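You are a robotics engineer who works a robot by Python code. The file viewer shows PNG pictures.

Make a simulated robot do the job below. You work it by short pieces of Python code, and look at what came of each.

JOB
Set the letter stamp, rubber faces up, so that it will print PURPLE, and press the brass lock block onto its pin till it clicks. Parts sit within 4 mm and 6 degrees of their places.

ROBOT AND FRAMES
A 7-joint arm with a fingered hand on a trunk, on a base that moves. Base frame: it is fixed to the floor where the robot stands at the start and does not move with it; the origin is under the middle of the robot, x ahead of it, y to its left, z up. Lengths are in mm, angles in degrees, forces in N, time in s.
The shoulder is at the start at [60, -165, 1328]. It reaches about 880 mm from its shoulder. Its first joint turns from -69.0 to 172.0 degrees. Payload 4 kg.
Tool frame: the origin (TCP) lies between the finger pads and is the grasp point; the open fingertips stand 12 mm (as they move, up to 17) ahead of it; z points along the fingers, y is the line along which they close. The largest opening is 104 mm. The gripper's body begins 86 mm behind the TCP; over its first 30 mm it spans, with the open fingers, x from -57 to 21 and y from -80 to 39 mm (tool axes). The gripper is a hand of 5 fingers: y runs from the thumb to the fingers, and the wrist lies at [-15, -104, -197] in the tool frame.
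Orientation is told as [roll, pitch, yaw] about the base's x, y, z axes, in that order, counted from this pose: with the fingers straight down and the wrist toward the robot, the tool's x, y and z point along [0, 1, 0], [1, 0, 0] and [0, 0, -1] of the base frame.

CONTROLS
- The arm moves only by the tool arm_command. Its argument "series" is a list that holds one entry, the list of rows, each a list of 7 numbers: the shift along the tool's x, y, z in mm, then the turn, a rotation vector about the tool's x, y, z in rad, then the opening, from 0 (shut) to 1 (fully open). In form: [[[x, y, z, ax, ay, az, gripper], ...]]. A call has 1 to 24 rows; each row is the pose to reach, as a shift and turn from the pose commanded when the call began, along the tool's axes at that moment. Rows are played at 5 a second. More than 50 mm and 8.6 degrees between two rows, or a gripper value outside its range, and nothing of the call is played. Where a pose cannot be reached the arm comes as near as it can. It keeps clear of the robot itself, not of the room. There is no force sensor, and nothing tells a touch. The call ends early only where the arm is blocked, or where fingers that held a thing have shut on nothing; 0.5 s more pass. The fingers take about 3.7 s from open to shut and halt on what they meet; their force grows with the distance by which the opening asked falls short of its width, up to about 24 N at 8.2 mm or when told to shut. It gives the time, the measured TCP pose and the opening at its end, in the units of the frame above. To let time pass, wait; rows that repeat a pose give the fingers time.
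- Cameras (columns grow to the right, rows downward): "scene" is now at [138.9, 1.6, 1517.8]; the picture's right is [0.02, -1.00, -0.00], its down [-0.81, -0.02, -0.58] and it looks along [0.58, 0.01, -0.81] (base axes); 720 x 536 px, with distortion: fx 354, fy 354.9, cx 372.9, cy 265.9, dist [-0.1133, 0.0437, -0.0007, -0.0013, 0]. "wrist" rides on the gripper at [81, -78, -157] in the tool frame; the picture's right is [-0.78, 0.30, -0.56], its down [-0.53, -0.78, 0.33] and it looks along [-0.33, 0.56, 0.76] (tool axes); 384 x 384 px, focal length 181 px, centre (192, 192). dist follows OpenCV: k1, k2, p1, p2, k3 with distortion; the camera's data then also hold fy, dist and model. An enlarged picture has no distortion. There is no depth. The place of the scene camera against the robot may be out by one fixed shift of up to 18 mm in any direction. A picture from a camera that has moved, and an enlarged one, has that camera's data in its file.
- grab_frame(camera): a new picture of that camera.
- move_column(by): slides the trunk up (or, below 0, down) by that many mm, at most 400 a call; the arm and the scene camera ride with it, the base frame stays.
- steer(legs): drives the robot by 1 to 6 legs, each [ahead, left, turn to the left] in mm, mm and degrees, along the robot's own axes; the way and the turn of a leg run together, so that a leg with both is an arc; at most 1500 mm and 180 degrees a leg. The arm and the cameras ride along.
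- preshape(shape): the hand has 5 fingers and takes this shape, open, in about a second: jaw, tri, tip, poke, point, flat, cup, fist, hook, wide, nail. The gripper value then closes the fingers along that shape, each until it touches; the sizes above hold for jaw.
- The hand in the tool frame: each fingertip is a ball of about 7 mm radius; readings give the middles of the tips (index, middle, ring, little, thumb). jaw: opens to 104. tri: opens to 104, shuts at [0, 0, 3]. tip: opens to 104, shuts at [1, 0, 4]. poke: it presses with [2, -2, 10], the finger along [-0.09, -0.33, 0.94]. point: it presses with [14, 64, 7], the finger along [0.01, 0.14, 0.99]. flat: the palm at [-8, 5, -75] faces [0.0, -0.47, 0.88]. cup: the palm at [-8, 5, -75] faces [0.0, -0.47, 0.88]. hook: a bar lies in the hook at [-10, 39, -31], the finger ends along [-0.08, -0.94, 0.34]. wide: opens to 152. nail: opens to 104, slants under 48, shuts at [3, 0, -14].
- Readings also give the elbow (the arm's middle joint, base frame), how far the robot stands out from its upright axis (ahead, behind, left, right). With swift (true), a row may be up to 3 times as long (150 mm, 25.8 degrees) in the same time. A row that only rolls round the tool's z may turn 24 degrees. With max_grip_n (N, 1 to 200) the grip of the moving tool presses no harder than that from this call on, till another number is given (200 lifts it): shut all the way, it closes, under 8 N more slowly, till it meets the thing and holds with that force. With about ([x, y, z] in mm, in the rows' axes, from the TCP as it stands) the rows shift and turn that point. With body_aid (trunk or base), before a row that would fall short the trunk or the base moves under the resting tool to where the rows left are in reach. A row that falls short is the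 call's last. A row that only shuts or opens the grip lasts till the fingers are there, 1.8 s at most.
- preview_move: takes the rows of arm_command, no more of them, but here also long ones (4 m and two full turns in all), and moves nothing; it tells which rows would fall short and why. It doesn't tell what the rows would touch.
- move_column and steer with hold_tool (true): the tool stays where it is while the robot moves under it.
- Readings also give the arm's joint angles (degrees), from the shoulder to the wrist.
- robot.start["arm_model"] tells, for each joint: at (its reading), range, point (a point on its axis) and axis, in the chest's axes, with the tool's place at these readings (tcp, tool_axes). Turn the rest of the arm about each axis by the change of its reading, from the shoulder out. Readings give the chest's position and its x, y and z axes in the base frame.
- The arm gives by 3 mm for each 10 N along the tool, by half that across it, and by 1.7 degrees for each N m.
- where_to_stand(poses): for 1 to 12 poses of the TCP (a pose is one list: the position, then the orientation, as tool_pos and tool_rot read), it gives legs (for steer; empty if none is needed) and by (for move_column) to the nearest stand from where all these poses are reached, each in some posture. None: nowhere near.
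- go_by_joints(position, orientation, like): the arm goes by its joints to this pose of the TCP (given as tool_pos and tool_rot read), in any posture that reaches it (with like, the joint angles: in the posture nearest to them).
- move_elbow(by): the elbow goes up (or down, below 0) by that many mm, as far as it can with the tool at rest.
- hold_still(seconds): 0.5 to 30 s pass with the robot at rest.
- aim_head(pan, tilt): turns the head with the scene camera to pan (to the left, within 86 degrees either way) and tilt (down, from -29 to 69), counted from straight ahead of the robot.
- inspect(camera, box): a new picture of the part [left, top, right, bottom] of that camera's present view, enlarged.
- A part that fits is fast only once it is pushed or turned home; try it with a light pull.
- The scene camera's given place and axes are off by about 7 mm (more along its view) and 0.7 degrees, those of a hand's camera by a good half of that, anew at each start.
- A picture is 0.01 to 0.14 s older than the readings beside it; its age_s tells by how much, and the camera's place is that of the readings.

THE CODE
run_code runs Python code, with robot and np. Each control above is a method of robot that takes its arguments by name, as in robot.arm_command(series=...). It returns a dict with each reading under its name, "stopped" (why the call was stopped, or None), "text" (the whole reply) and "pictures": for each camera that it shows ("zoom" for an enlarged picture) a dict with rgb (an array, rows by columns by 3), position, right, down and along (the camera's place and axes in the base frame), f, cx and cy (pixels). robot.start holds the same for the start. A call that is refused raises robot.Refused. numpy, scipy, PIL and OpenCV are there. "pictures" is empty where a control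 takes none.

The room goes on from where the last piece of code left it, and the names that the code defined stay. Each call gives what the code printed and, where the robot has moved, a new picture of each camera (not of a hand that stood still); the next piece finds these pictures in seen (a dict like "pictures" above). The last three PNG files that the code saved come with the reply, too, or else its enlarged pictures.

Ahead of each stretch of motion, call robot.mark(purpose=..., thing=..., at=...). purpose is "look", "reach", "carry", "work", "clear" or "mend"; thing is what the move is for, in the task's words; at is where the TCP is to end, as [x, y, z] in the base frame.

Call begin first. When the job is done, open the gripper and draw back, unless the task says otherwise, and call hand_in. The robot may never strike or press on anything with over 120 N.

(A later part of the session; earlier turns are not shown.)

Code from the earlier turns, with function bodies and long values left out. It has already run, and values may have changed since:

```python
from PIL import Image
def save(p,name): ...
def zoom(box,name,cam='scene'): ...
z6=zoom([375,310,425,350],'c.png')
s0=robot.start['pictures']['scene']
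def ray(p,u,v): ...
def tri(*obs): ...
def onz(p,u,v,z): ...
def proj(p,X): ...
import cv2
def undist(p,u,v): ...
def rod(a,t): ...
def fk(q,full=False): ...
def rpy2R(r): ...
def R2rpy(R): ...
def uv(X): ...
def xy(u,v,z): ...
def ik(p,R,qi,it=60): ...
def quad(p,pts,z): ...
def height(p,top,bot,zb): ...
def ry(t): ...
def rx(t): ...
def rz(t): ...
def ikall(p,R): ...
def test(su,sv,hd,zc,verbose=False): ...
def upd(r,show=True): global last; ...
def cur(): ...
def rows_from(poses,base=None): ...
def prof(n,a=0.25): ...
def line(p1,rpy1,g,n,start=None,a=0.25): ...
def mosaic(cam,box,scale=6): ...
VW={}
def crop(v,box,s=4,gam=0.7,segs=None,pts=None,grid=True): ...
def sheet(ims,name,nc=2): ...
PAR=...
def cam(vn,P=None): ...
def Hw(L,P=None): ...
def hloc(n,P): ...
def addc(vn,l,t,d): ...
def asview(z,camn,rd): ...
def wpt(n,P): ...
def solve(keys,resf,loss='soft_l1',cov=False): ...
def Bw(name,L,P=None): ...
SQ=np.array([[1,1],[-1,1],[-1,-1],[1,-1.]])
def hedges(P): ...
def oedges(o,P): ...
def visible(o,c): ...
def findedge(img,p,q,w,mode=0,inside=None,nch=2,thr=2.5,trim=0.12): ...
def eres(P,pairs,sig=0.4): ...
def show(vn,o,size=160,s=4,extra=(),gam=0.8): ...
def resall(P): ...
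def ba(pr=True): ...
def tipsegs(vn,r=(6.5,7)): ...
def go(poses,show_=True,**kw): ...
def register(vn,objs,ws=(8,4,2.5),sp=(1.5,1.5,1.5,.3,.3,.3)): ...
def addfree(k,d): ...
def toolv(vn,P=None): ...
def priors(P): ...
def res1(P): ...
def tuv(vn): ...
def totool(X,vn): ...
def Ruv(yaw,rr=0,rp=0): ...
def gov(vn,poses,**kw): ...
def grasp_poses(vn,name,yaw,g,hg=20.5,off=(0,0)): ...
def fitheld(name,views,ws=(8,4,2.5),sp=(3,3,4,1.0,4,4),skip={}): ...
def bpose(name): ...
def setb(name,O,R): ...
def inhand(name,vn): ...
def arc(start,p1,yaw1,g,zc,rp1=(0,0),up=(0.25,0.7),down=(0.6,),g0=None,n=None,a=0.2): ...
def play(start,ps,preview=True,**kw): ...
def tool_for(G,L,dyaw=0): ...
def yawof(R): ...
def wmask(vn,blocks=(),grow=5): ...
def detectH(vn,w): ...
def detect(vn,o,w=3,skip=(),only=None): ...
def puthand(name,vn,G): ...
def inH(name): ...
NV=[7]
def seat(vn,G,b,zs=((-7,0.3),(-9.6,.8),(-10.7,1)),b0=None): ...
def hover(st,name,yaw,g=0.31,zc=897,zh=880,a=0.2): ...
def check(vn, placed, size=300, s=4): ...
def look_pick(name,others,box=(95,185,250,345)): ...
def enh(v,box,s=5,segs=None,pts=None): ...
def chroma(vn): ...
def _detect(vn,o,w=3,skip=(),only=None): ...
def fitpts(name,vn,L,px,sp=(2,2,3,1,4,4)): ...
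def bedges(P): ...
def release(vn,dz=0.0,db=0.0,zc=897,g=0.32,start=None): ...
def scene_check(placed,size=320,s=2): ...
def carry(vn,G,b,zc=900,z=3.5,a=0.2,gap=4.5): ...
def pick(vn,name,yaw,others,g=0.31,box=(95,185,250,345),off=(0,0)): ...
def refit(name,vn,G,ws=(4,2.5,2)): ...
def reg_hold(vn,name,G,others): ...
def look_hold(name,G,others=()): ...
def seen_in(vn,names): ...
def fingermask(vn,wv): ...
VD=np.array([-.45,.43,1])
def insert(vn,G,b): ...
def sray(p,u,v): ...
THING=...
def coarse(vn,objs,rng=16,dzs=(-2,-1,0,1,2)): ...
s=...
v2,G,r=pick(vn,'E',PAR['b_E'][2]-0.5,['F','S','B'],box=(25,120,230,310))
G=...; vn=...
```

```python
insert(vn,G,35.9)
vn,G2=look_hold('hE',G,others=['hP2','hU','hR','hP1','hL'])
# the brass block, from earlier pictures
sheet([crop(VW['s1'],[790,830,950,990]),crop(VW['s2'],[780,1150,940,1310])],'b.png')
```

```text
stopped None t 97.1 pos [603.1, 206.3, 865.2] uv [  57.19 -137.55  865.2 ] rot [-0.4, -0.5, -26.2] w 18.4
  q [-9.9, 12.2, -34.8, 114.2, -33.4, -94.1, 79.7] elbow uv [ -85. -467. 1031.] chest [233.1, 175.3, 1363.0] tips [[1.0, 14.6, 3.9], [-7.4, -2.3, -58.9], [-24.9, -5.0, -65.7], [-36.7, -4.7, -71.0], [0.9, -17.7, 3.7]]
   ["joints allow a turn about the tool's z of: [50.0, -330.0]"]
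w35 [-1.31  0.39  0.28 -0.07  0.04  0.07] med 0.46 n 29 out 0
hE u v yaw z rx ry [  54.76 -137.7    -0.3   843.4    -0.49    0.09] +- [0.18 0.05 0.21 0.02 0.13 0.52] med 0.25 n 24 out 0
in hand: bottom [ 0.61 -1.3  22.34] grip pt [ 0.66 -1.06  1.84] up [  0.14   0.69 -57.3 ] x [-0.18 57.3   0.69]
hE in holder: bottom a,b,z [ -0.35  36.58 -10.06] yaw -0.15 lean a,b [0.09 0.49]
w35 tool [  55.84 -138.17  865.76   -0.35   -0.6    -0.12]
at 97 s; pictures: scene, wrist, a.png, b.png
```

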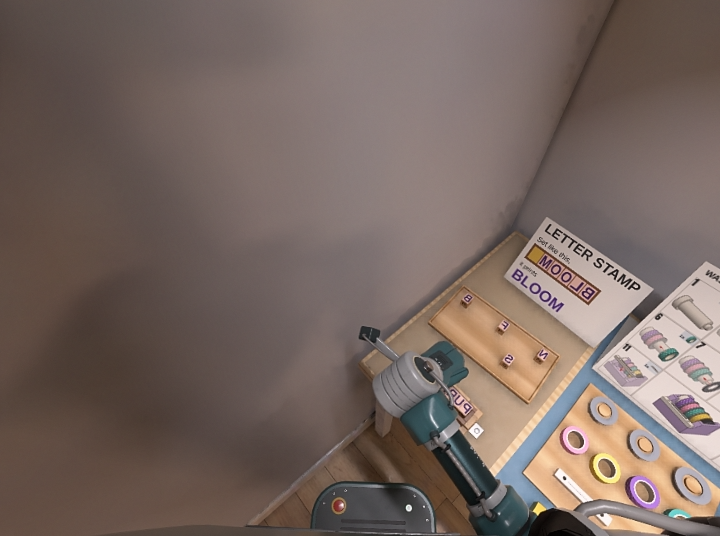

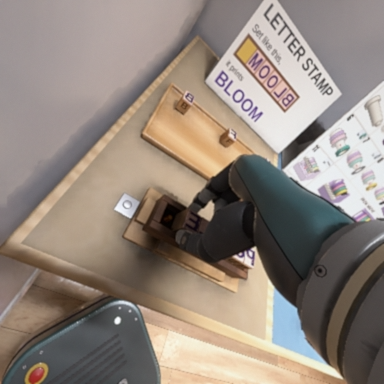

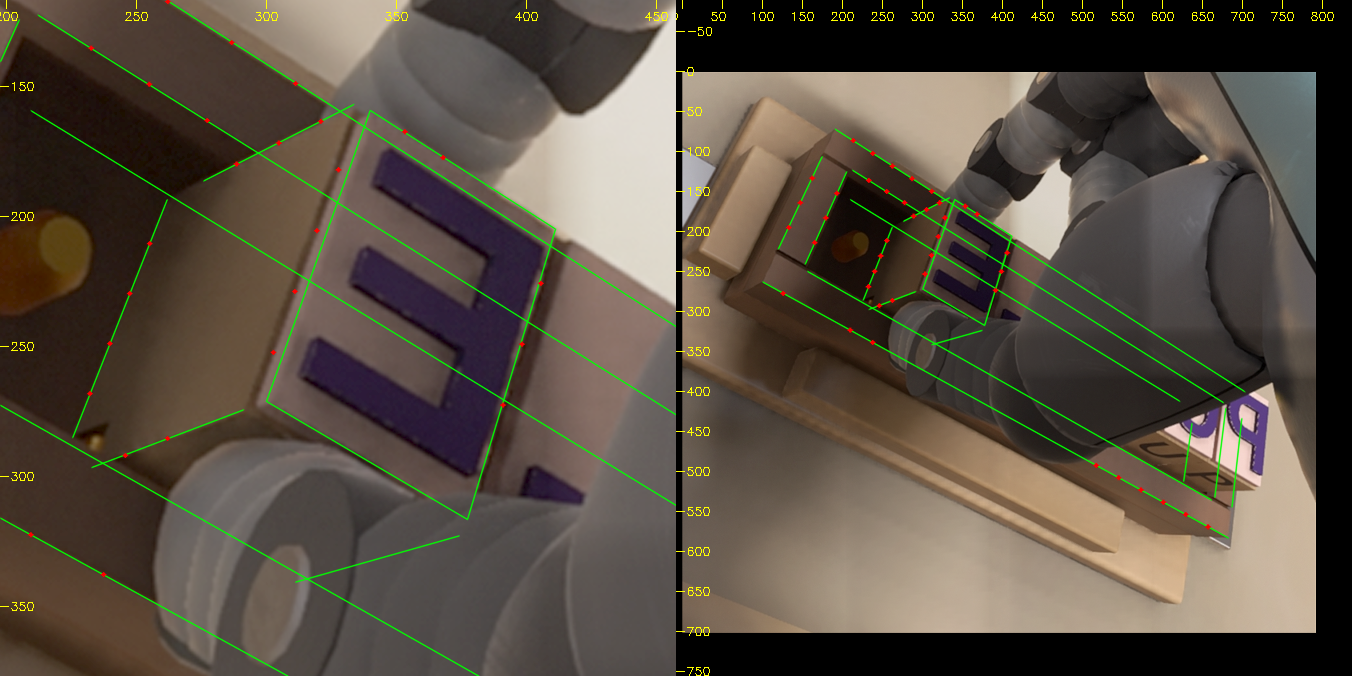

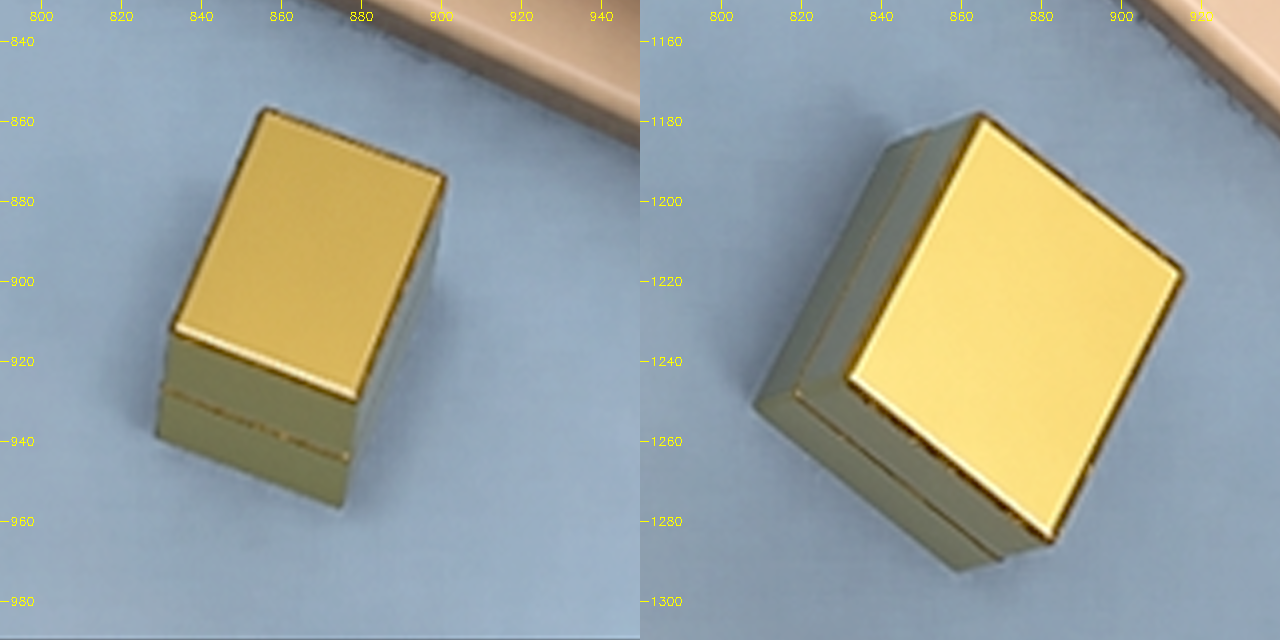

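```python
PAR['kd']=np.array([11.6,8.8,22.5]);PAR['b_K']=np.array([22,-437,4.5,823,0,0.])
def kedges(P):
    a,b,h=P['kd'];E=[]
    for i in range(4): E.append([[*(SQ[i]*[a-.2,b-.2]),h-.2],[*(SQ[(i+1)%4]*[a-.2,b-.2]),h-.2]])
    for i in range(4): E.append([[*(SQ[i]*[a,b]),0],[*(SQ[i]*[a,b]),h-1]])
    for i in range(4): E.append([[*(SQ[i]*[a,b]),0],[*(SQ[(i+1)%4]*[a,b]),0]])
    return np.array(E)
KP=[]
def kp(vn,l,t,d):
    for key,(X,Y) in d.items(): KP.append((vn,np.array(key),np.array([l+(X%640-1.5)/4,t+(Y%640-1.5)/4])))
kp('s1',790,830,{(1,1,1):(262,106),(1,-1,1):(448,175),(-1,-1,1):(357,404),(-1,1,1):(170,330),(-1,1,0):(156,436),(-1,-1,0):(343,508)})
kp('s2',780,1150,{(1,1,1):(979,110),(1,-1,1):(1187,272),(-1,-1,1):(1053,546),(-1,1,1):(844,380),(-1,1,0):(753,405),(-1,-1,0):(959,573),(1,1,0):(886,146)})
VW['s0k']=asview(z6,'scene',robot.start);PAR['v_s0k']=PAR['v_s0'].copy()
for key,p in {(-1,1,1):(277,295),(1,1,1):(329,170),(1,-1,1):(434,208),(-1,-1,1):(385,337),(-1,-1,0):(376,397),(-1,1,0):(270,357)}.items(): KP.append(('s0k',np.array(key),np.array(p,float)))
s,sd=solve(['kd','b_K'],lambda P:np.concatenate([(proj(cam(v,P),Bw('K',k*P['kd'],P))-p)/(1 if v!='s0k' else 2) for v,k,p in KP]+[(P['b_K'][3:]-[822.7,0,0])/[1,.01,.01]]))
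print(PAR['kd'],sd['kd'],PAR['b_K'],sd['b_K'],s.fun.round(1))
c=cam('s2');print('board corner',uv(onz(c,768,1027,830)),uv(onz(c,1050,1268,830)))
sp_=sray(s0,447,358);print('spindle',uv(sp_[0]+sp_[1]*(823-sp_[0][2])/sp_[1][2]))
k=PAR['b_K']
for yaw in (k[2],):
    print(robot.preview_move(series=[rows_from([(toolv(vn)[0]+[0,0,35],toolv(vn)[1],.31),(xy(k[0],k[1],900),Ruv(yaw),.31),(xy(k[0],k[1],845),Ruv(yaw),.31)],toolv(vn))])['text'])
seq=[None,(k[0],k[1],900,k[2]),(k[0],k[1],875,k[2]),(k[0],k[1],845,k[2]),(40,-300,900,2)]
print(test(*uv([233.5,173,0])[:2],46.9,1364,True))
```

```text
[11.65  8.76 22.25] [0.09 0.08 0.42] [  26.4  -432.34    5.14  822.15   -0.     -0.  ] [0.18 0.08 0.33 0.48 0.01 0.01] [-1.1 -0.6 -0.7 -0.4 -0.5 -0.8 -1.3 -0.2 -0.9 -0.1 -1.3 -0.4 -0.4 -0.   0.1  0.1  0.1  0.3 -0.8 -0.2 -0.2  1.  -0.3 -0.1  0.1  0.2  1.6  0.7  1.4  0.1  1.5
  0.6  1.  -0.2  0.3 -0.4  1.2 -0.2 -0.6 -0.  -0. ]
board corner [  58.32 -379.25  830.  ] [  60.29 -479.63  830.  ]
spindle [  20.15 -541.35  823.  ]
every row is in reach
fingertips at the last pose, as now bent (base frame): [[462.0, -51.0, 841.0], [443.0, -53.0, 904.0], [434.0, -68.0, 912.0], [430.0, -79.0, 917.0], [431.0, -39.0, 842.0]]
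(np.float64(26.39841114747285), np.float64(-432.3365921902082), 900, np.float64(5.142240958630977)) [  13.   76. -110.  138.  -30.  -92.  145.] 6 [ 149. -610. 1266.]
(np.float64(26.39841114747285), np.float64(-432.3365921902082), 875, np.float64(5.142240958630977)) [  13.   73. -110.  133.  -29.  -90.  147.] 11 [ 147. -603. 1249.]
(np.float64(26.39841114747285), np.float64(-432.3365921902082), 845, np.float64(5.142240958630977)) [  13.   70. -110.  128.  -28.  -89.  149.] 16 [ 145. -595. 1230.]
(40, -300, 900, 2) [  35.   57. -110.  137.   -4. -105.  141.] 7 [ 177. -506. 1197.]
(6, 1)
at 97 s; pictures: scene, wrist
```

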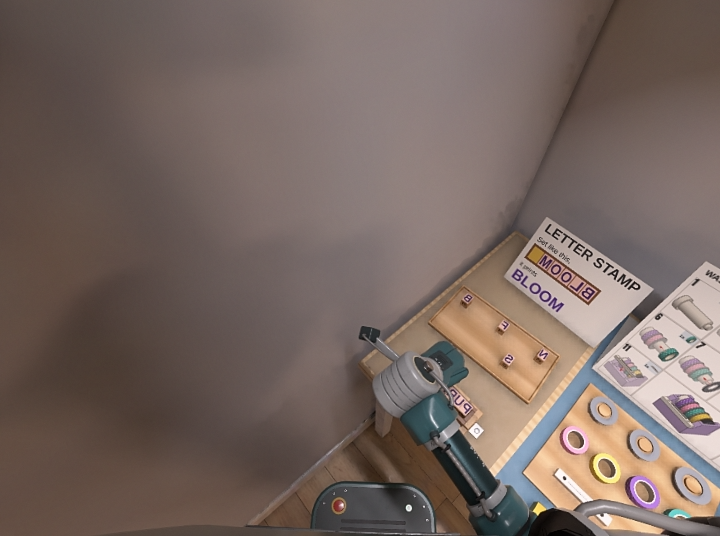

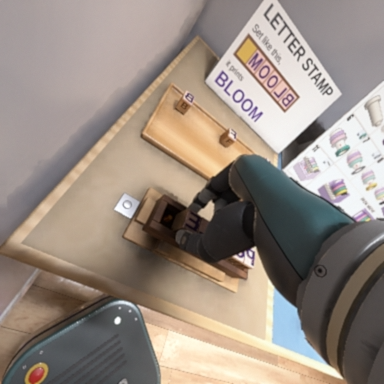

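```python
st=release(vn,0.5,0)
if st:
    THING='brass lock block';k=PAR['b_K']
    p1=xy(k[0],k[1],870);ps=arc(st,p1,k[2],0.32,897,up=(),down=())
    for j,f in zip((-5,-4,-3,-2,-1),(.1,.3,.55,.8,1)): ps[j]=(ps[j][0]-[0,0,27*f],*ps[j][1:])
    robot.mark(purpose='reach',thing=THING,at=[float(x) for x in xy(k[0],k[1],844.5)])
    if play(st,ps):
        LET={'hP2':-55,'hU':-36.7,'hR':-18.5,'hP1':-0.1,'hL':18.2,'hE':36.5}
        im=scene_check(LET,320,3)
        Image.fromarray(crop(VW['s%d'%(NV[0]-1)],[130,50,560,490],2.5,.9)).save('b.png')
        vn='w%d'%NV[0];NV[0]+=1;VW[vn]=mosaic('wrist',[150,190,214,254]);PAR['v_'+vn]=np.zeros(6)
        Image.fromarray(show(vn,'K',300,3)).save('a.png')
```

```text
stopped None t 99.5 pos [602.4, 205.4, 896.1] uv [  56.95 -138.67  896.1 ] rot [-0.4, -0.5, -26.2] w 34.4
  q [-9.3, 11.7, -34.4, 119.1, -33.6, -98.5, 76.1] elbow uv [ -89. -462. 1030.] chest [232.9, 175.5, 1363.0] tips [[0.8, 24.1, 4.7], [-9.5, -3.4, -48.3], [-25.4, -7.2, -55.4], [-36.1, -7.4, -62.0], [0.3, -24.0, 3.2]]
   ["joints allow a turn about the tool's z of: [40.0, -330.0]"]
stopped None t 102.5 pos [447.5, -47.4, 870.9] uv [  28.55 -433.79  870.9 ] rot [-0.4, 0.2, -21.0] w 34.3
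  q [-65.6, 48.5, -15.0, 132.5, -37.0, -65.6, 109.7] elbow uv [ -53. -715. 1254.] chest [232.4, 171.6, 1365.8] tips [[0.8, 24.1, 4.7], [-9.5, -3.4, -48.3], [-25.4, -7.2, -55.4], [-36.1, -7.4, -62.0], [0.3, -24.0, 3.2]]
   ["joints allow a turn about the tool's z of: [100.0, -110.0]"]
s36 [-0.44  0.45  0.2   0.07  0.04  0.07] med 0.1 n 62 out 0
hP2 in holder: bottom a,b,z [  0.35 -55.02 -10.81] yaw -0.12 lean a,b [ 0. -0.]
hU in holder: bottom a,b,z [  0.34 -36.68 -10.81] yaw -0.11 lean a,b [0. 0.]
hR in holder: bottom a,b,z [  0.34 -18.68 -10.81] yaw -0.33 lean a,b [0. 0.]
hP1 in holder: bottom a,b,z [  0.28  -0.75 -10.81] yaw -0.33 lean a,b [0. 0.]
hL in holder: bottom a,b,z [  0.19  17.2  -10.81] yaw -0.31 lean a,b [0. 0.]
hE in holder: bottom a,b,z [ -0.36  37.08 -10.81] yaw -0.13 lean a,b [0. 0.]
at 103 s; pictures: scene, wrist, b.png, a.png
```

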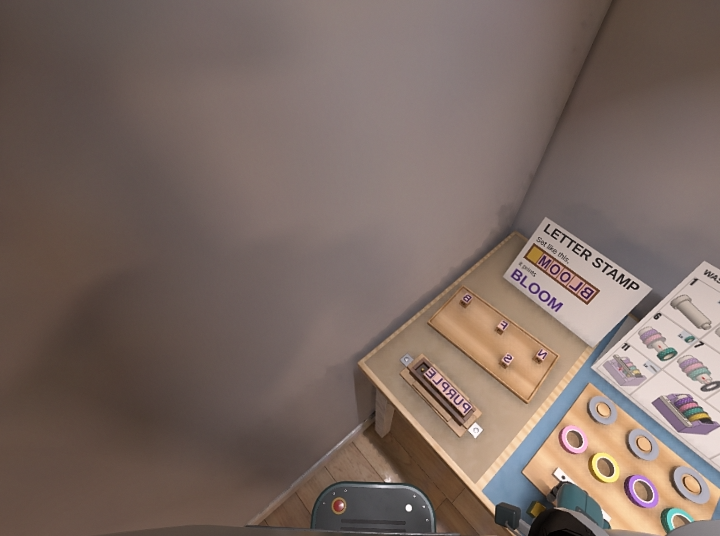

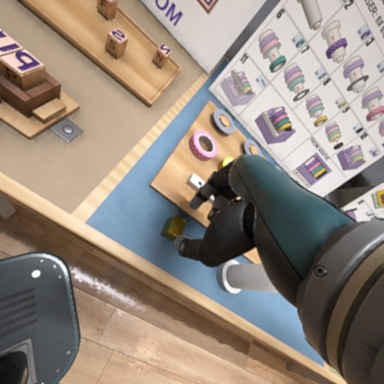

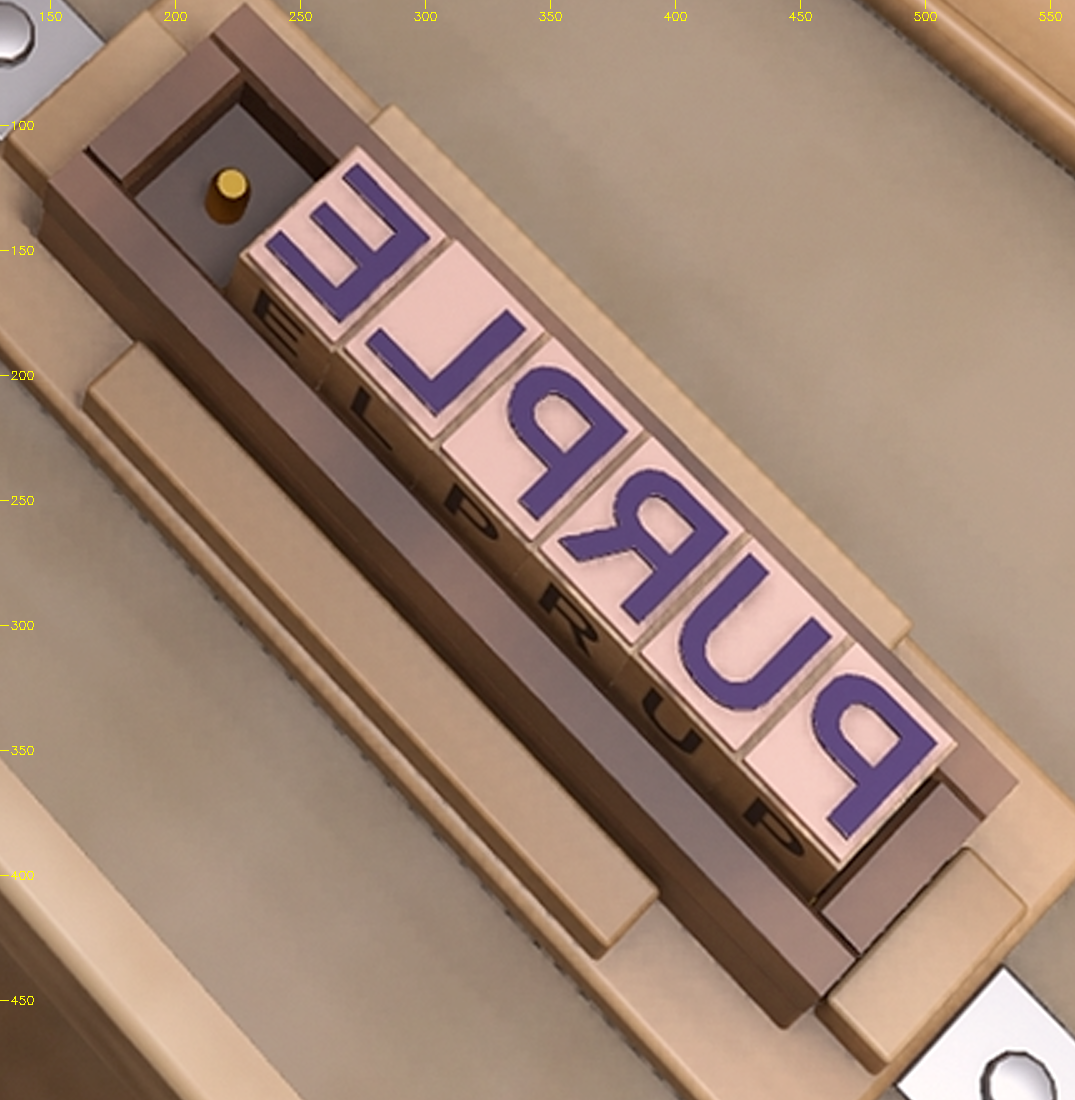

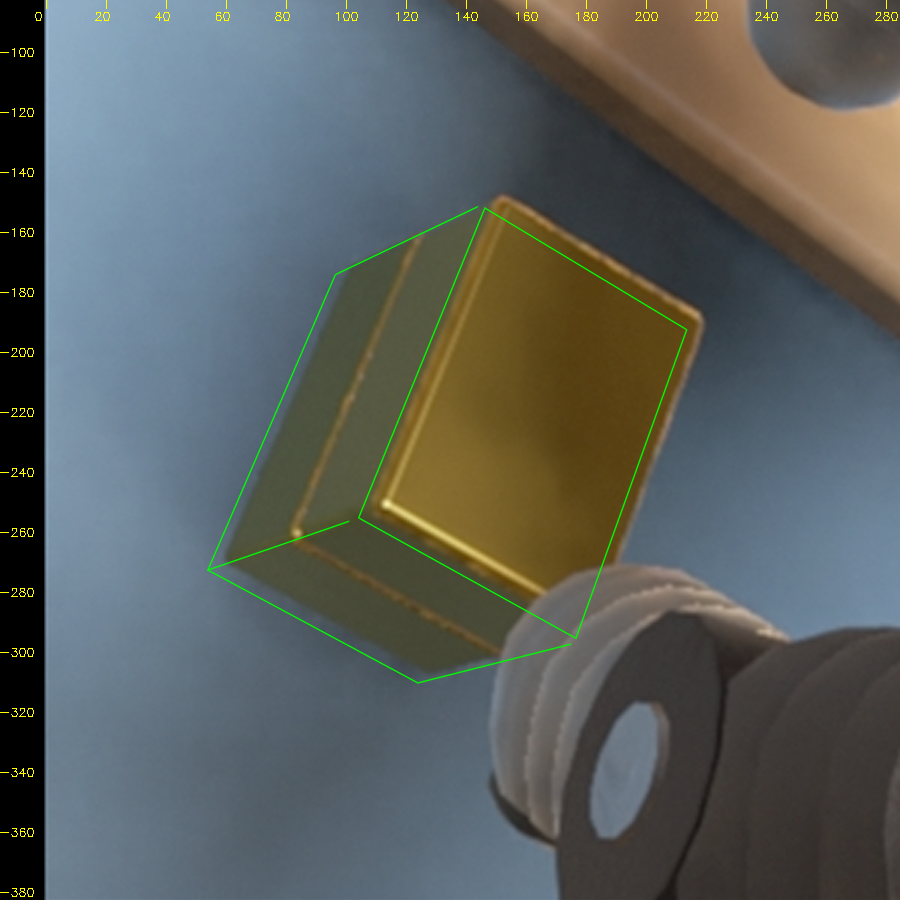

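```python
LET={'hP2':-55,'hU':-36.7,'hR':-18.7,'hP1':-0.7,'hL':17.2,'hE':35.3}
im=check('s36',LET,160,4)
VW[vn]=mosaic('wrist',[90,20,214,254]);wmask(vn,grow=14)
coarse(vn,['K','S','N'],16);print(PAR['v_'+vn]);register(vn,['S','N'],(5,3,2),sp=(1,1,.7,.12,.12,.12));print(tuv(vn))
PAR['b_K0']=PAR['b_K'].copy();fingermask(vn,vn);fitheld('K',[vn],ws=(6,3,2),sp=(2,2,2,.3,.01,.01))
PAIRK=[(vn,'K')]
s,sd=solve(['kd','b_K'],lambda P:np.concatenate(eres(P,PAIRK)+[(P['b_K'][3:]-[822.4,0,0])/[.01,.01,.01]]));print(PAR['kd'],sd['kd'],PAR['b_K'],np.median(np.abs(s.fun)))
print('grip pt in tool',totool(Bw('K',[0,0,18.5]),vn))
sheet([im,show(vn,'K',213,3)],'a.png')
```

```text
s36 [-0.44  0.45  0.2   0.07  0.04  0.07] med 0.1 n 62 out 0
hP2 in holder: bottom a,b,z [  0.35 -55.02 -10.81] yaw -0.12 lean a,b [ 0. -0.]
hU in holder: bottom a,b,z [  0.34 -36.68 -10.81] yaw -0.11 lean a,b [0. 0.]
hR in holder: bottom a,b,z [  0.34 -18.68 -10.81] yaw -0.34 lean a,b [0. 0.]
hP1 in holder: bottom a,b,z [  0.28  -0.75 -10.81] yaw -0.33 lean a,b [0. 0.]
hL in holder: bottom a,b,z [  0.18  17.2  -10.81] yaw -0.31 lean a,b [0. 0.]
hE in holder: bottom a,b,z [ -0.37  35.28 -10.81] yaw -0.08 lean a,b [ 0. -0.]
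[-0.87  1.05 -0.16  0.    0.    0.  ]
w37 [-0.7   1.24 -0.32 -0.13  0.02  0.05] med 0.49 n 56 out 3
[  27.29 -433.25  870.58   -0.38    0.23    5.19]
K u v yaw z rx ry [  25.96 -431.82    4.87  824.19   -0.      0.  ] +- [0.27 0.18 0.28 0.55 0.01 0.01] med 0.35 n 26 out 8
[11.69  8.47 23.28] [0.04 0.06 0.15] [  26.35 -432.1     4.5   822.4    -0.      0.  ] 0.3289107331771124
grip pt in tool [ 1.42 -0.72 29.67]
at 103 s; pictures: a.png
```

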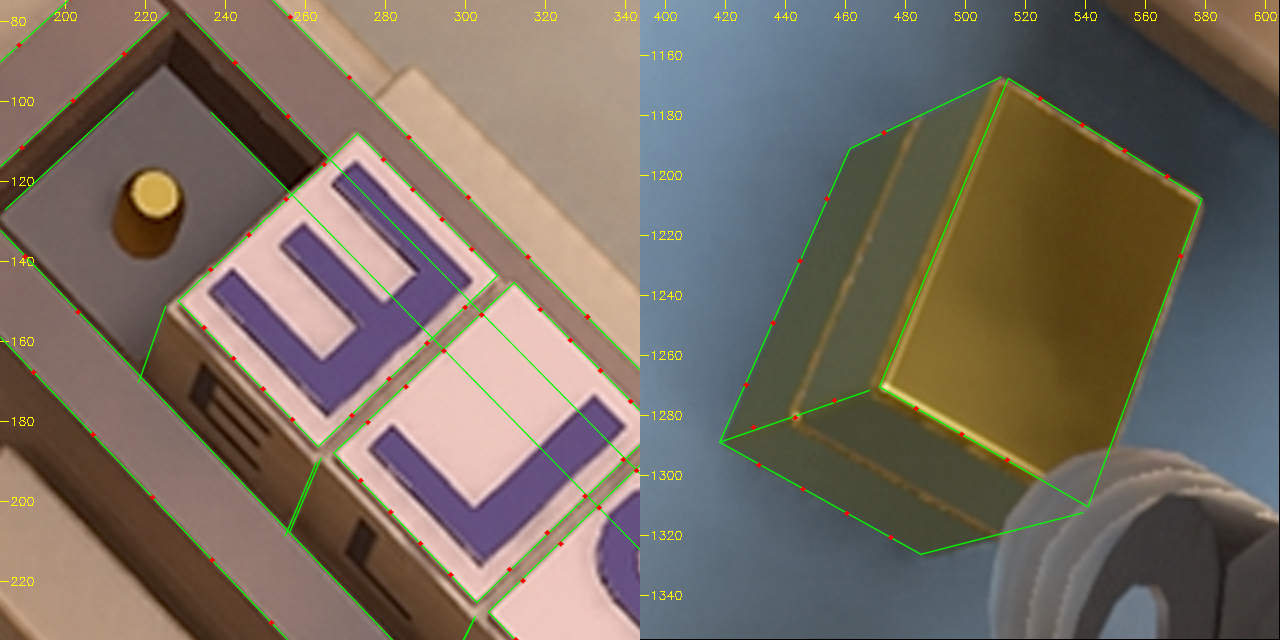

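```python
PAR['kd']=np.array([11.7,8.65,23.1])
ps=grasp_poses(vn,'K',4.7,0.32,hg=19.8);ps+=[(ps[-1][0],ps[-1][1],0.0)]
robot.mark(purpose='reach',thing=THING,at=[float(x) for x in ps[-1][0]])
r=play(toolv(vn),ps,max_grip_n=18)
v2='w%d'%NV[0];NV[0]+=1
VW[v2]=mosaic('wrist',[100,0,224,254]);PAR['v_'+v2]=np.zeros(6);wmask(v2,['K'],grow=8)
coarse(v2,['S','N'],16);register(v2,['S','N'],(4,2.5,2),sp=(1,1,.6,.12,.12,.12))
PAR['b_Kh']=PAR['b_K'].copy();PAR['b_Kh'][3]+=0.6;fingermask(v2,v2)
fitheld('Kh',[v2],sp=(1.5,1.5,3,.02,3,3),skip={v2:(0,1)});G=inhand('Kh',v2);print(v2,'tool',tuv(v2))
Image.fromarray(show(v2,'Kh',300,3,gam=.6)).save('a.png')
```

```text
stopped None t 105.3 pos [446.8, -43.9, 845.5] uv [  26.39 -430.95  845.5 ] rot [0.0, -0.1, -21.4] w 18.1
  q [-61.8, 45.3, -17.2, 127.6, -38.5, -63.2, 109.8] elbow uv [ -67. -710. 1232.] chest [232.2, 171.7, 1365.8] tips [[-0.3, 15.0, 3.7], [-9.2, -3.7, -53.3], [-25.0, -6.4, -61.1], [-35.3, -7.9, -67.8], [0.2, -17.3, 2.3]]
   ["joints allow a turn about the tool's z of: [110.0, -100.0]"]
w38 [-1.14  0.38 -0.3  -0.17  0.08  0.08] med 0.45 n 57 out 1
Kh u v yaw z rx ry [  25.74 -431.46    5.31  823.      0.83   -0.95] +- [0.17 0.06 0.27 0.02 0.25 0.6 ] med 0.3 n 22 out 0
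in hand: bottom [-1.07 -0.96 22.7 ] grip pt [-1.37 -1.26  2.21] up [ -0.83  -0.85 -57.29] x [ 0.68 57.29 -0.86]
w38 tool [  26.54 -430.29  845.7    -0.08   -0.17    4.61]
at 105 s; pictures: scene, wrist, a.png
```

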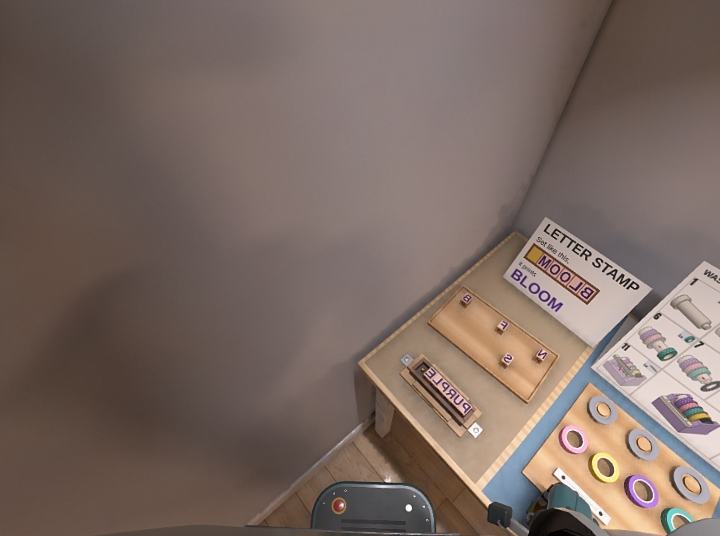

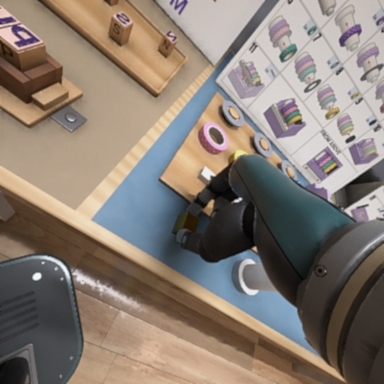

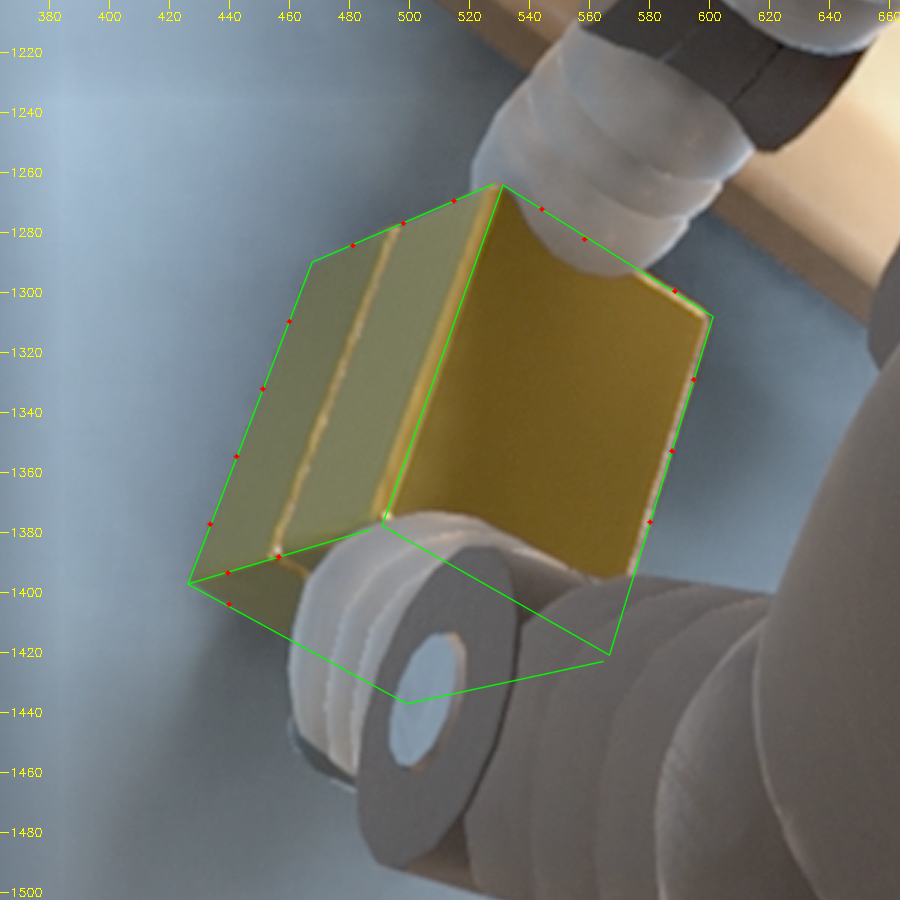

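```python
p1,R1=tool_for(G,[0,57,3.5]);y1,rp=yawof(R1);t,R=toolv(v2);y0,rp0=yawof(R);zc=906
ps=[(t+[0,0,5],R,0.0),(t+[0,0,17],R,0.0)]
for s_ in prof(11,0.25):
    z=t[2]+25+(zc-t[2]-25)*np.sin(min(1,s_/0.45)*np.pi/2)
    ps.append((np.r_[t[:2]+(p1-t)[:2]*s_,z],Ruv(y0+(y1-y0)*s_,*(rp0+(rp-rp0)*s_)),0.0))
ps[-1]=(np.r_[p1[:2],zc-3],R1,0.0);ps+=[(p1+[0,0,14],R1,0.0),(p1+[0,0,4],R1,0.0),(p1,R1,0.0)]
robot.mark(purpose='carry',thing=THING,at=[float(x) for x in tool_for(G,[0,54.9,-10.8])[0]])
def refit(name,vn,G,ws=(4,2.5,2)):
    puthand(name,vn,G);fingermask(vn,vn);O,Rb=bpose(name)
    fitheld(name,[vn],ws=ws,sp=(1,1,1,.02,1.5,1.5),skip={vn:(0,1)+((8,9) if O[2]<PAR['H'][3]-1 else ())});G2=inhand(name,vn);inH(name);print(vn,'tool',tuv(vn))
    sheet([show(vn,name,260,2.6,['H'],gam=.6),show(vn,'H',845,.8,[name])],'a.png');return G2
if play((t,R),ps):
    vn,G=look_hold('Kh',G,others=list(LET))
```

```text
stopped None t 109.7 pos [610.8, 226.9, 880.6] uv [  55.08 -115.66  880.6 ] rot [-0.7, 1.0, -26.4] w 17.9
  q [-5.8, 10.2, -35.5, 113.8, -31.4, -98.2, 78.0] elbow uv [ -79. -441. 1030.] chest [232.9, 174.6, 1364.1] tips [[-0.3, 15.0, 3.7], [-8.5, -3.0, -58.0], [-24.3, -4.5, -66.0], [-37.1, -4.7, -70.9], [0.2, -17.3, 2.3]]
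   ["joints allow a turn about the tool's z of: [40.0, -320.0]"]
w39 [-0.16  0.8   0.15 -0.01 -0.02  0.05] med 0.24 n 26 out 0
Kh u v yaw z rx ry [  53.61 -117.36   -0.15  858.64    1.24   -0.08] +- [0.08 0.07 0.27 0.02 0.32 0.36] med 0.48 n 23 out 1
in hand: bottom [-0.74 -0.92 22.7 ] grip pt [-1.36 -1.32  2.21] up [ -1.72  -1.12 -57.26] x [ 0.2  57.29 -1.12]
Kh in holder: bottom a,b,z [-1.57 56.91  5.18] yaw 0.01 lean a,b [-0.08 -1.24]
w39 tool [  54.95 -116.44  881.32   -0.48    1.04   -0.36]
at 110 s; pictures: scene, wrist, a.png
```

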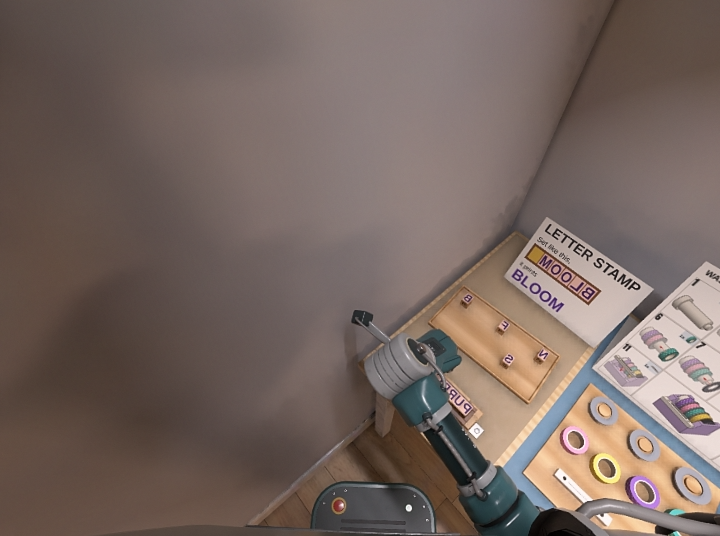

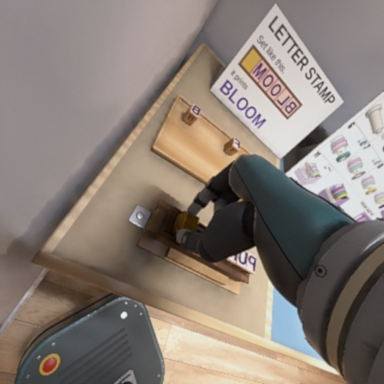

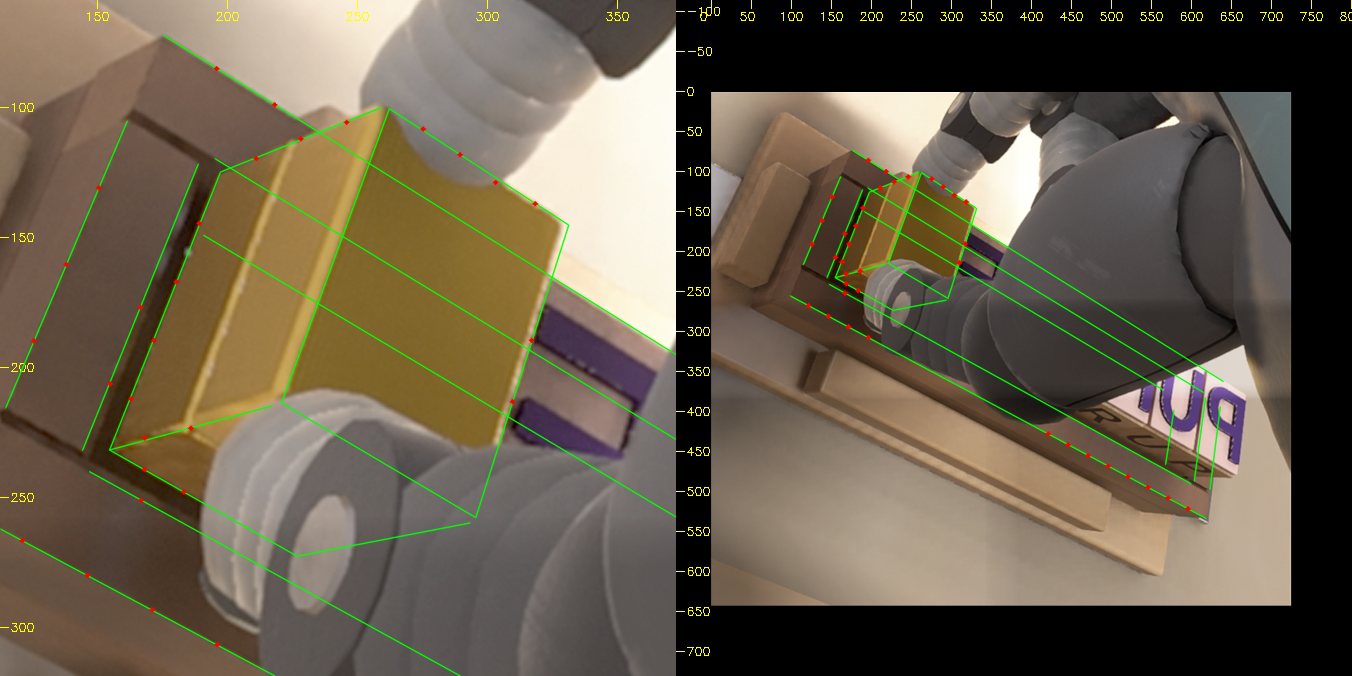

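```python
ps=[(*tool_for(G,[0,b,z]),0.0) for b,z in ((55.3,4.2),(54.7,2.8),(54.7,1),(54.7,-0.8),(54.8,-2.6),(54.9,-4.4),(54.9,-6))]
play(toolv(vn),ps);CMD=ps[-1][:2]
vn,G=look_hold('Kh',G,others=list(LET))
```

```text
stopped None t 111.5 pos [611.4, 223.4, 870.5] uv [  57.15 -118.54  870.5 ] rot [-1.7, 1.1, -26.9] w 18.1
  q [-5.6, 9.9, -35.2, 111.7, -31.5, -97.7, 78.2] elbow uv [ -78. -443. 1030.] chest [233.9, 173.7, 1364.4] tips [[1.6, 14.9, 3.4], [-8.5, -3.0, -58.0], [-24.3, -4.5, -66.0], [-37.1, -4.7, -70.9], [0.2, -17.3, 2.3]]
   ["joints allow a turn about the tool's z of: [50.0, -320.0]"]
w40 [-1.7  -0.21  0.35 -0.13  0.03  0.18] med 0.25 n 22 out 0
Kh u v yaw z rx ry [  54.93 -119.13   -0.7   848.85    0.25   -0.02] +- [0.23 0.22 0.31 0.02 0.82 0.81] med 0.43 n 17 out 2
in hand: bottom [-0.24 -0.97 22.69] grip pt [-1.   -1.36  2.2 ] up [ -2.11  -1.1  -57.25] x [ 0.1  57.29 -1.1 ]
Kh in holder: bottom a,b,z [-0.24 55.15 -4.61] yaw -0.55 lean a,b [-0.01 -0.25]
w40 tool [  56.35 -118.17  871.49   -1.87    1.09   -0.84]
at 112 s; pictures: scene, wrist, a.png
```

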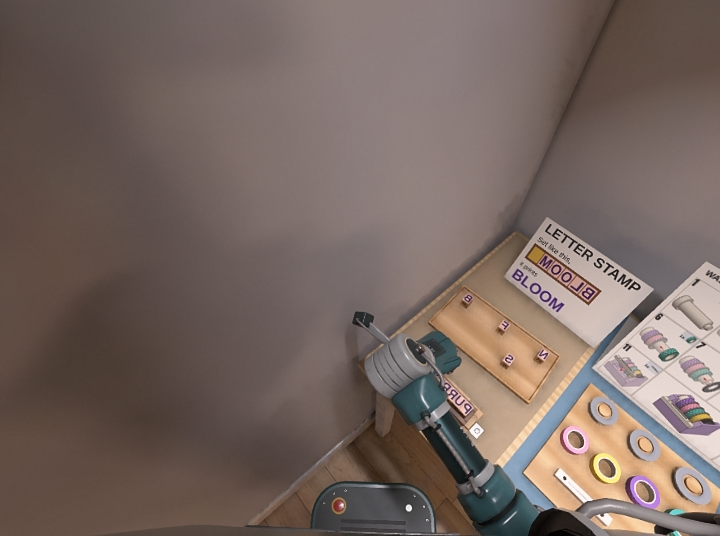

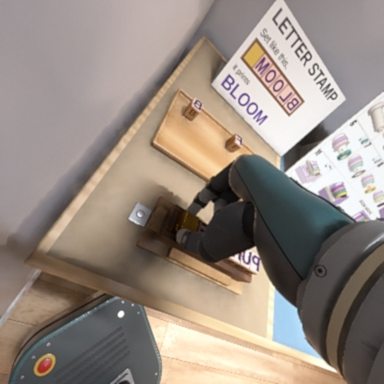

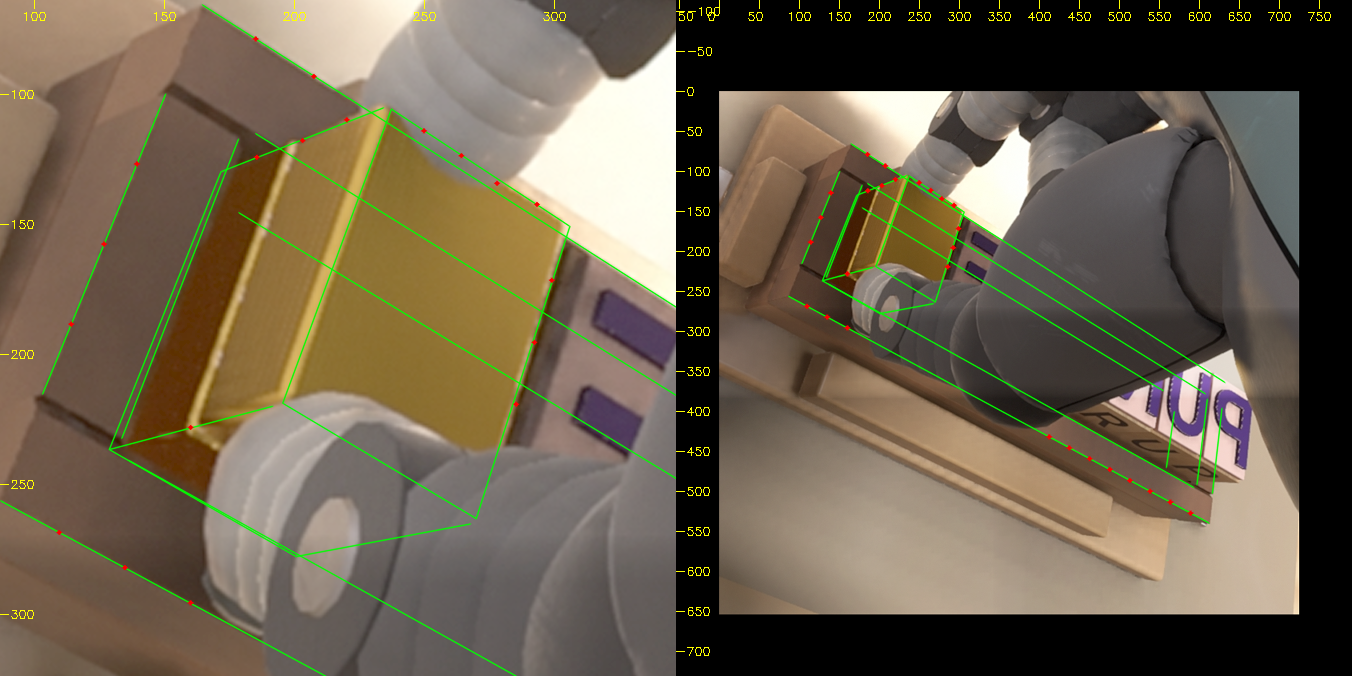

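```python
ps=[(CMD[0]-[0,0,d],CMD[1],0.0) for d in (1.2,2.6,4,5.2,6)]
robot.mark(purpose='work',thing=THING,at=[float(x) for x in ps[-1][0]])
play(CMD,ps,max_grip_n=24);CMD=ps[-1][:2]
Gp=G
vn,G=look_hold('Kh',G,others=list(LET))
def tcpcrop(v,s=3):
    w=VW[v];return crop(w,[w['cx']-210,w['cy']+40,int(w['cx']-210)+310,int(w['cy']+40)+290],2.2,.6)
sheet([tcpcrop('w40'),tcpcrop(vn)],'b.png')
```

```text
stopped None t 112.7 pos [612.9, 224.3, 868.4] uv [  58.1  -117.08  868.4 ] rot [-1.6, 0.9, -26.8] w 17.5
  q [-5.5, 9.7, -35.1, 111.1, -31.5, -97.1, 78.5] elbow uv [ -77. -441. 1026.] chest [231.5, 175.9, 1365.3] tips [[0.0, 15.1, 4.3], [-8.5, -3.0, -58.0], [-24.3, -4.5, -66.0], [-37.1, -4.7, -70.9], [0.2, -17.3, 2.3]]
   ["joints allow a turn about the tool's z of: [50.0, -320.0]"]
w41 [-1.39  0.93  0.14 -0.02  0.03  0.13] med 0.24 n 21 out 0
Kh u v yaw z rx ry [  55.19 -117.28    1.6   846.54    0.68    0.76] +- [0.43 0.41 0.62 0.02 1.31 1.46] med 0.1 n 11 out 0
in hand: bottom [-0.92 -0.6  22.7 ] grip pt [-1.68 -0.74  2.21] up [ -2.13  -0.38 -57.26] x [ 2.32 57.25 -0.47]
Kh in holder: bottom a,b,z [ 0.01 56.99 -6.92] yaw 1.76 lean a,b [ 0.76 -0.67]
w41 tool [  56.26 -115.8   869.19   -1.46    1.15   -0.72]
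at 113 s; pictures: scene, wrist, a.png, b.png
```

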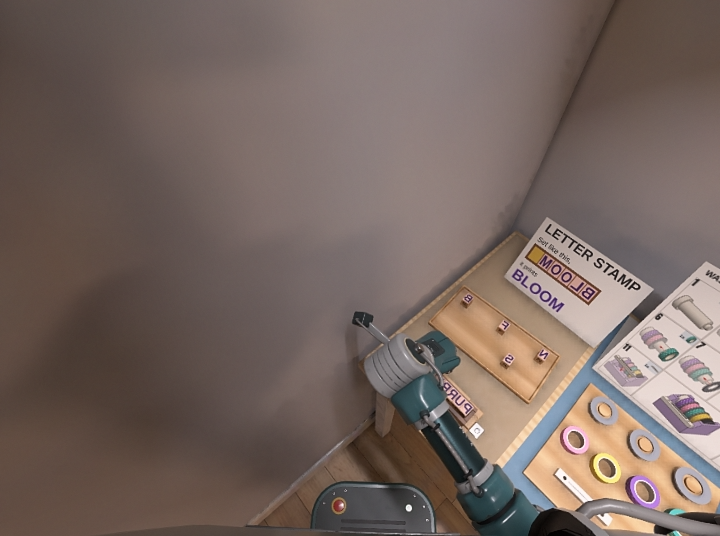

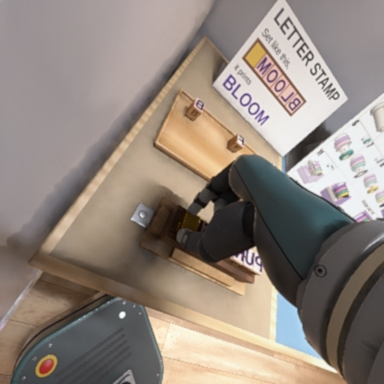

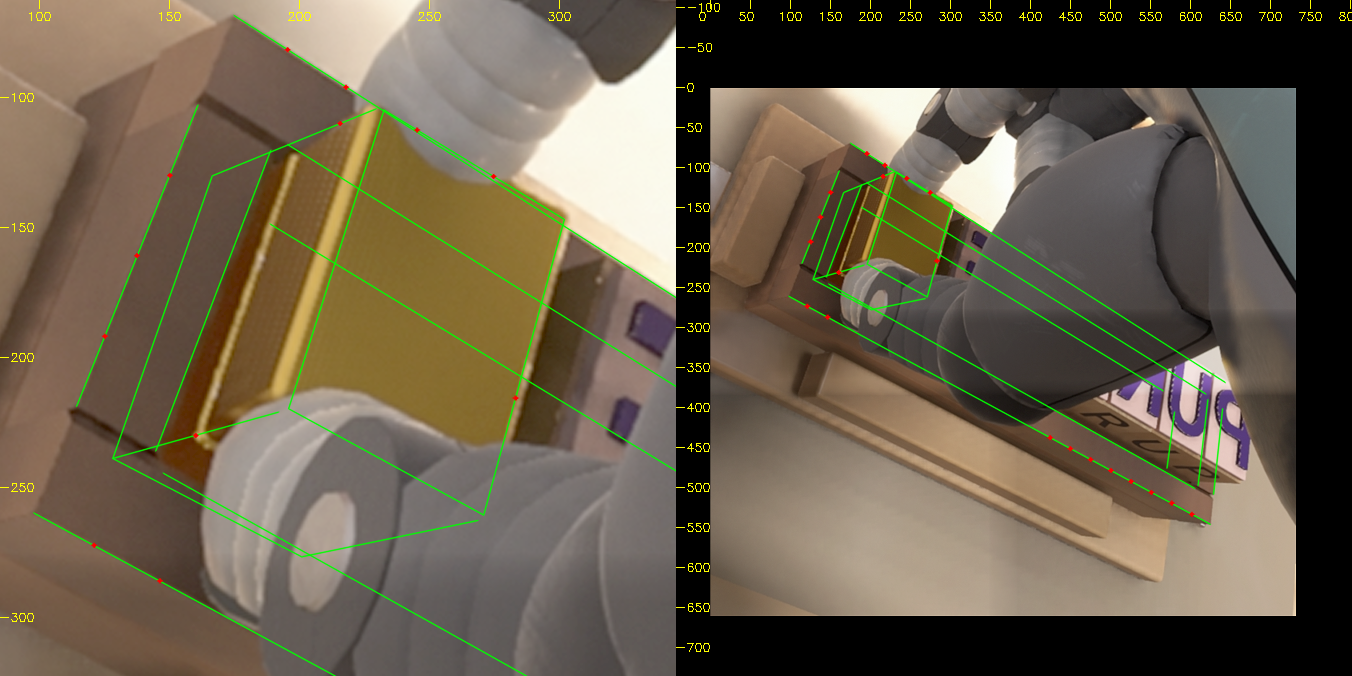

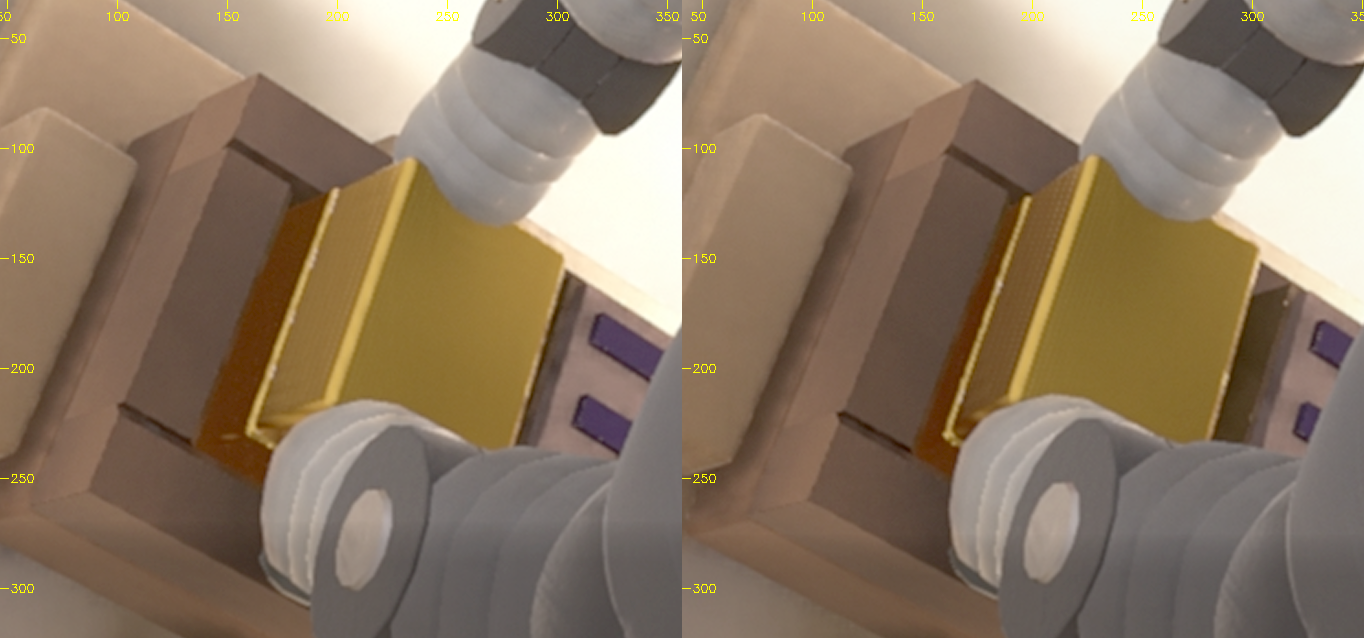

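```python
L=np.array([[11.3,8.3,22.8],[11.4,-8.4,22.8],[11.3,8.4,11],[-11.3,8.4,11]])
puthand('Kh','w40',Gp)
px40=np.array([(232.3,104),(303.6,148.6),(199,118.6),(161,228.6)])
e=proj(cam('w40'),Bw('Kh',L))-px40;print(e)
puthand('Kh','w41',Gp)
fitpts('Kh','w41',L,np.array([(227.5,103.6),(303.9,144.5),(198,122.7),(162,231)])+e,sp=(3,5,3,.3,20,3));G41=inhand('Kh','w41');inH('Kh')
print('commanded',uv(CMD[0]),R2rpy(CMD[1]))
VW['z']=mosaic('wrist',[160,198,208,246],scale=8);Image.fromarray(crop(VW['z'],[0,0,384,384],2.6,.6)).save('a.png')
```

```text
[[ 4.7   2.92]
 [ 1.42  2.41]
 [ 2.71  1.64]
 [-0.61 -1.49]]
res [-0.46 -0.26 -0.88  1.    0.42 -0.51  0.79  0.04]
in hand: bottom [-3.16 -0.69 22.63] grip pt [-1.84 -0.58  2.17] up [  3.67   0.32 -57.18] x [ 0.18 57.3   0.33]
Kh in holder: bottom a,b,z [-0.1  54.76 -6.8 ] yaw -0.4 lean a,b [1.52 5.11]
commanded [  56.54 -117.96  864.11] [ -1.72   1.12 -26.39]
at 113 s; pictures: a.png
```

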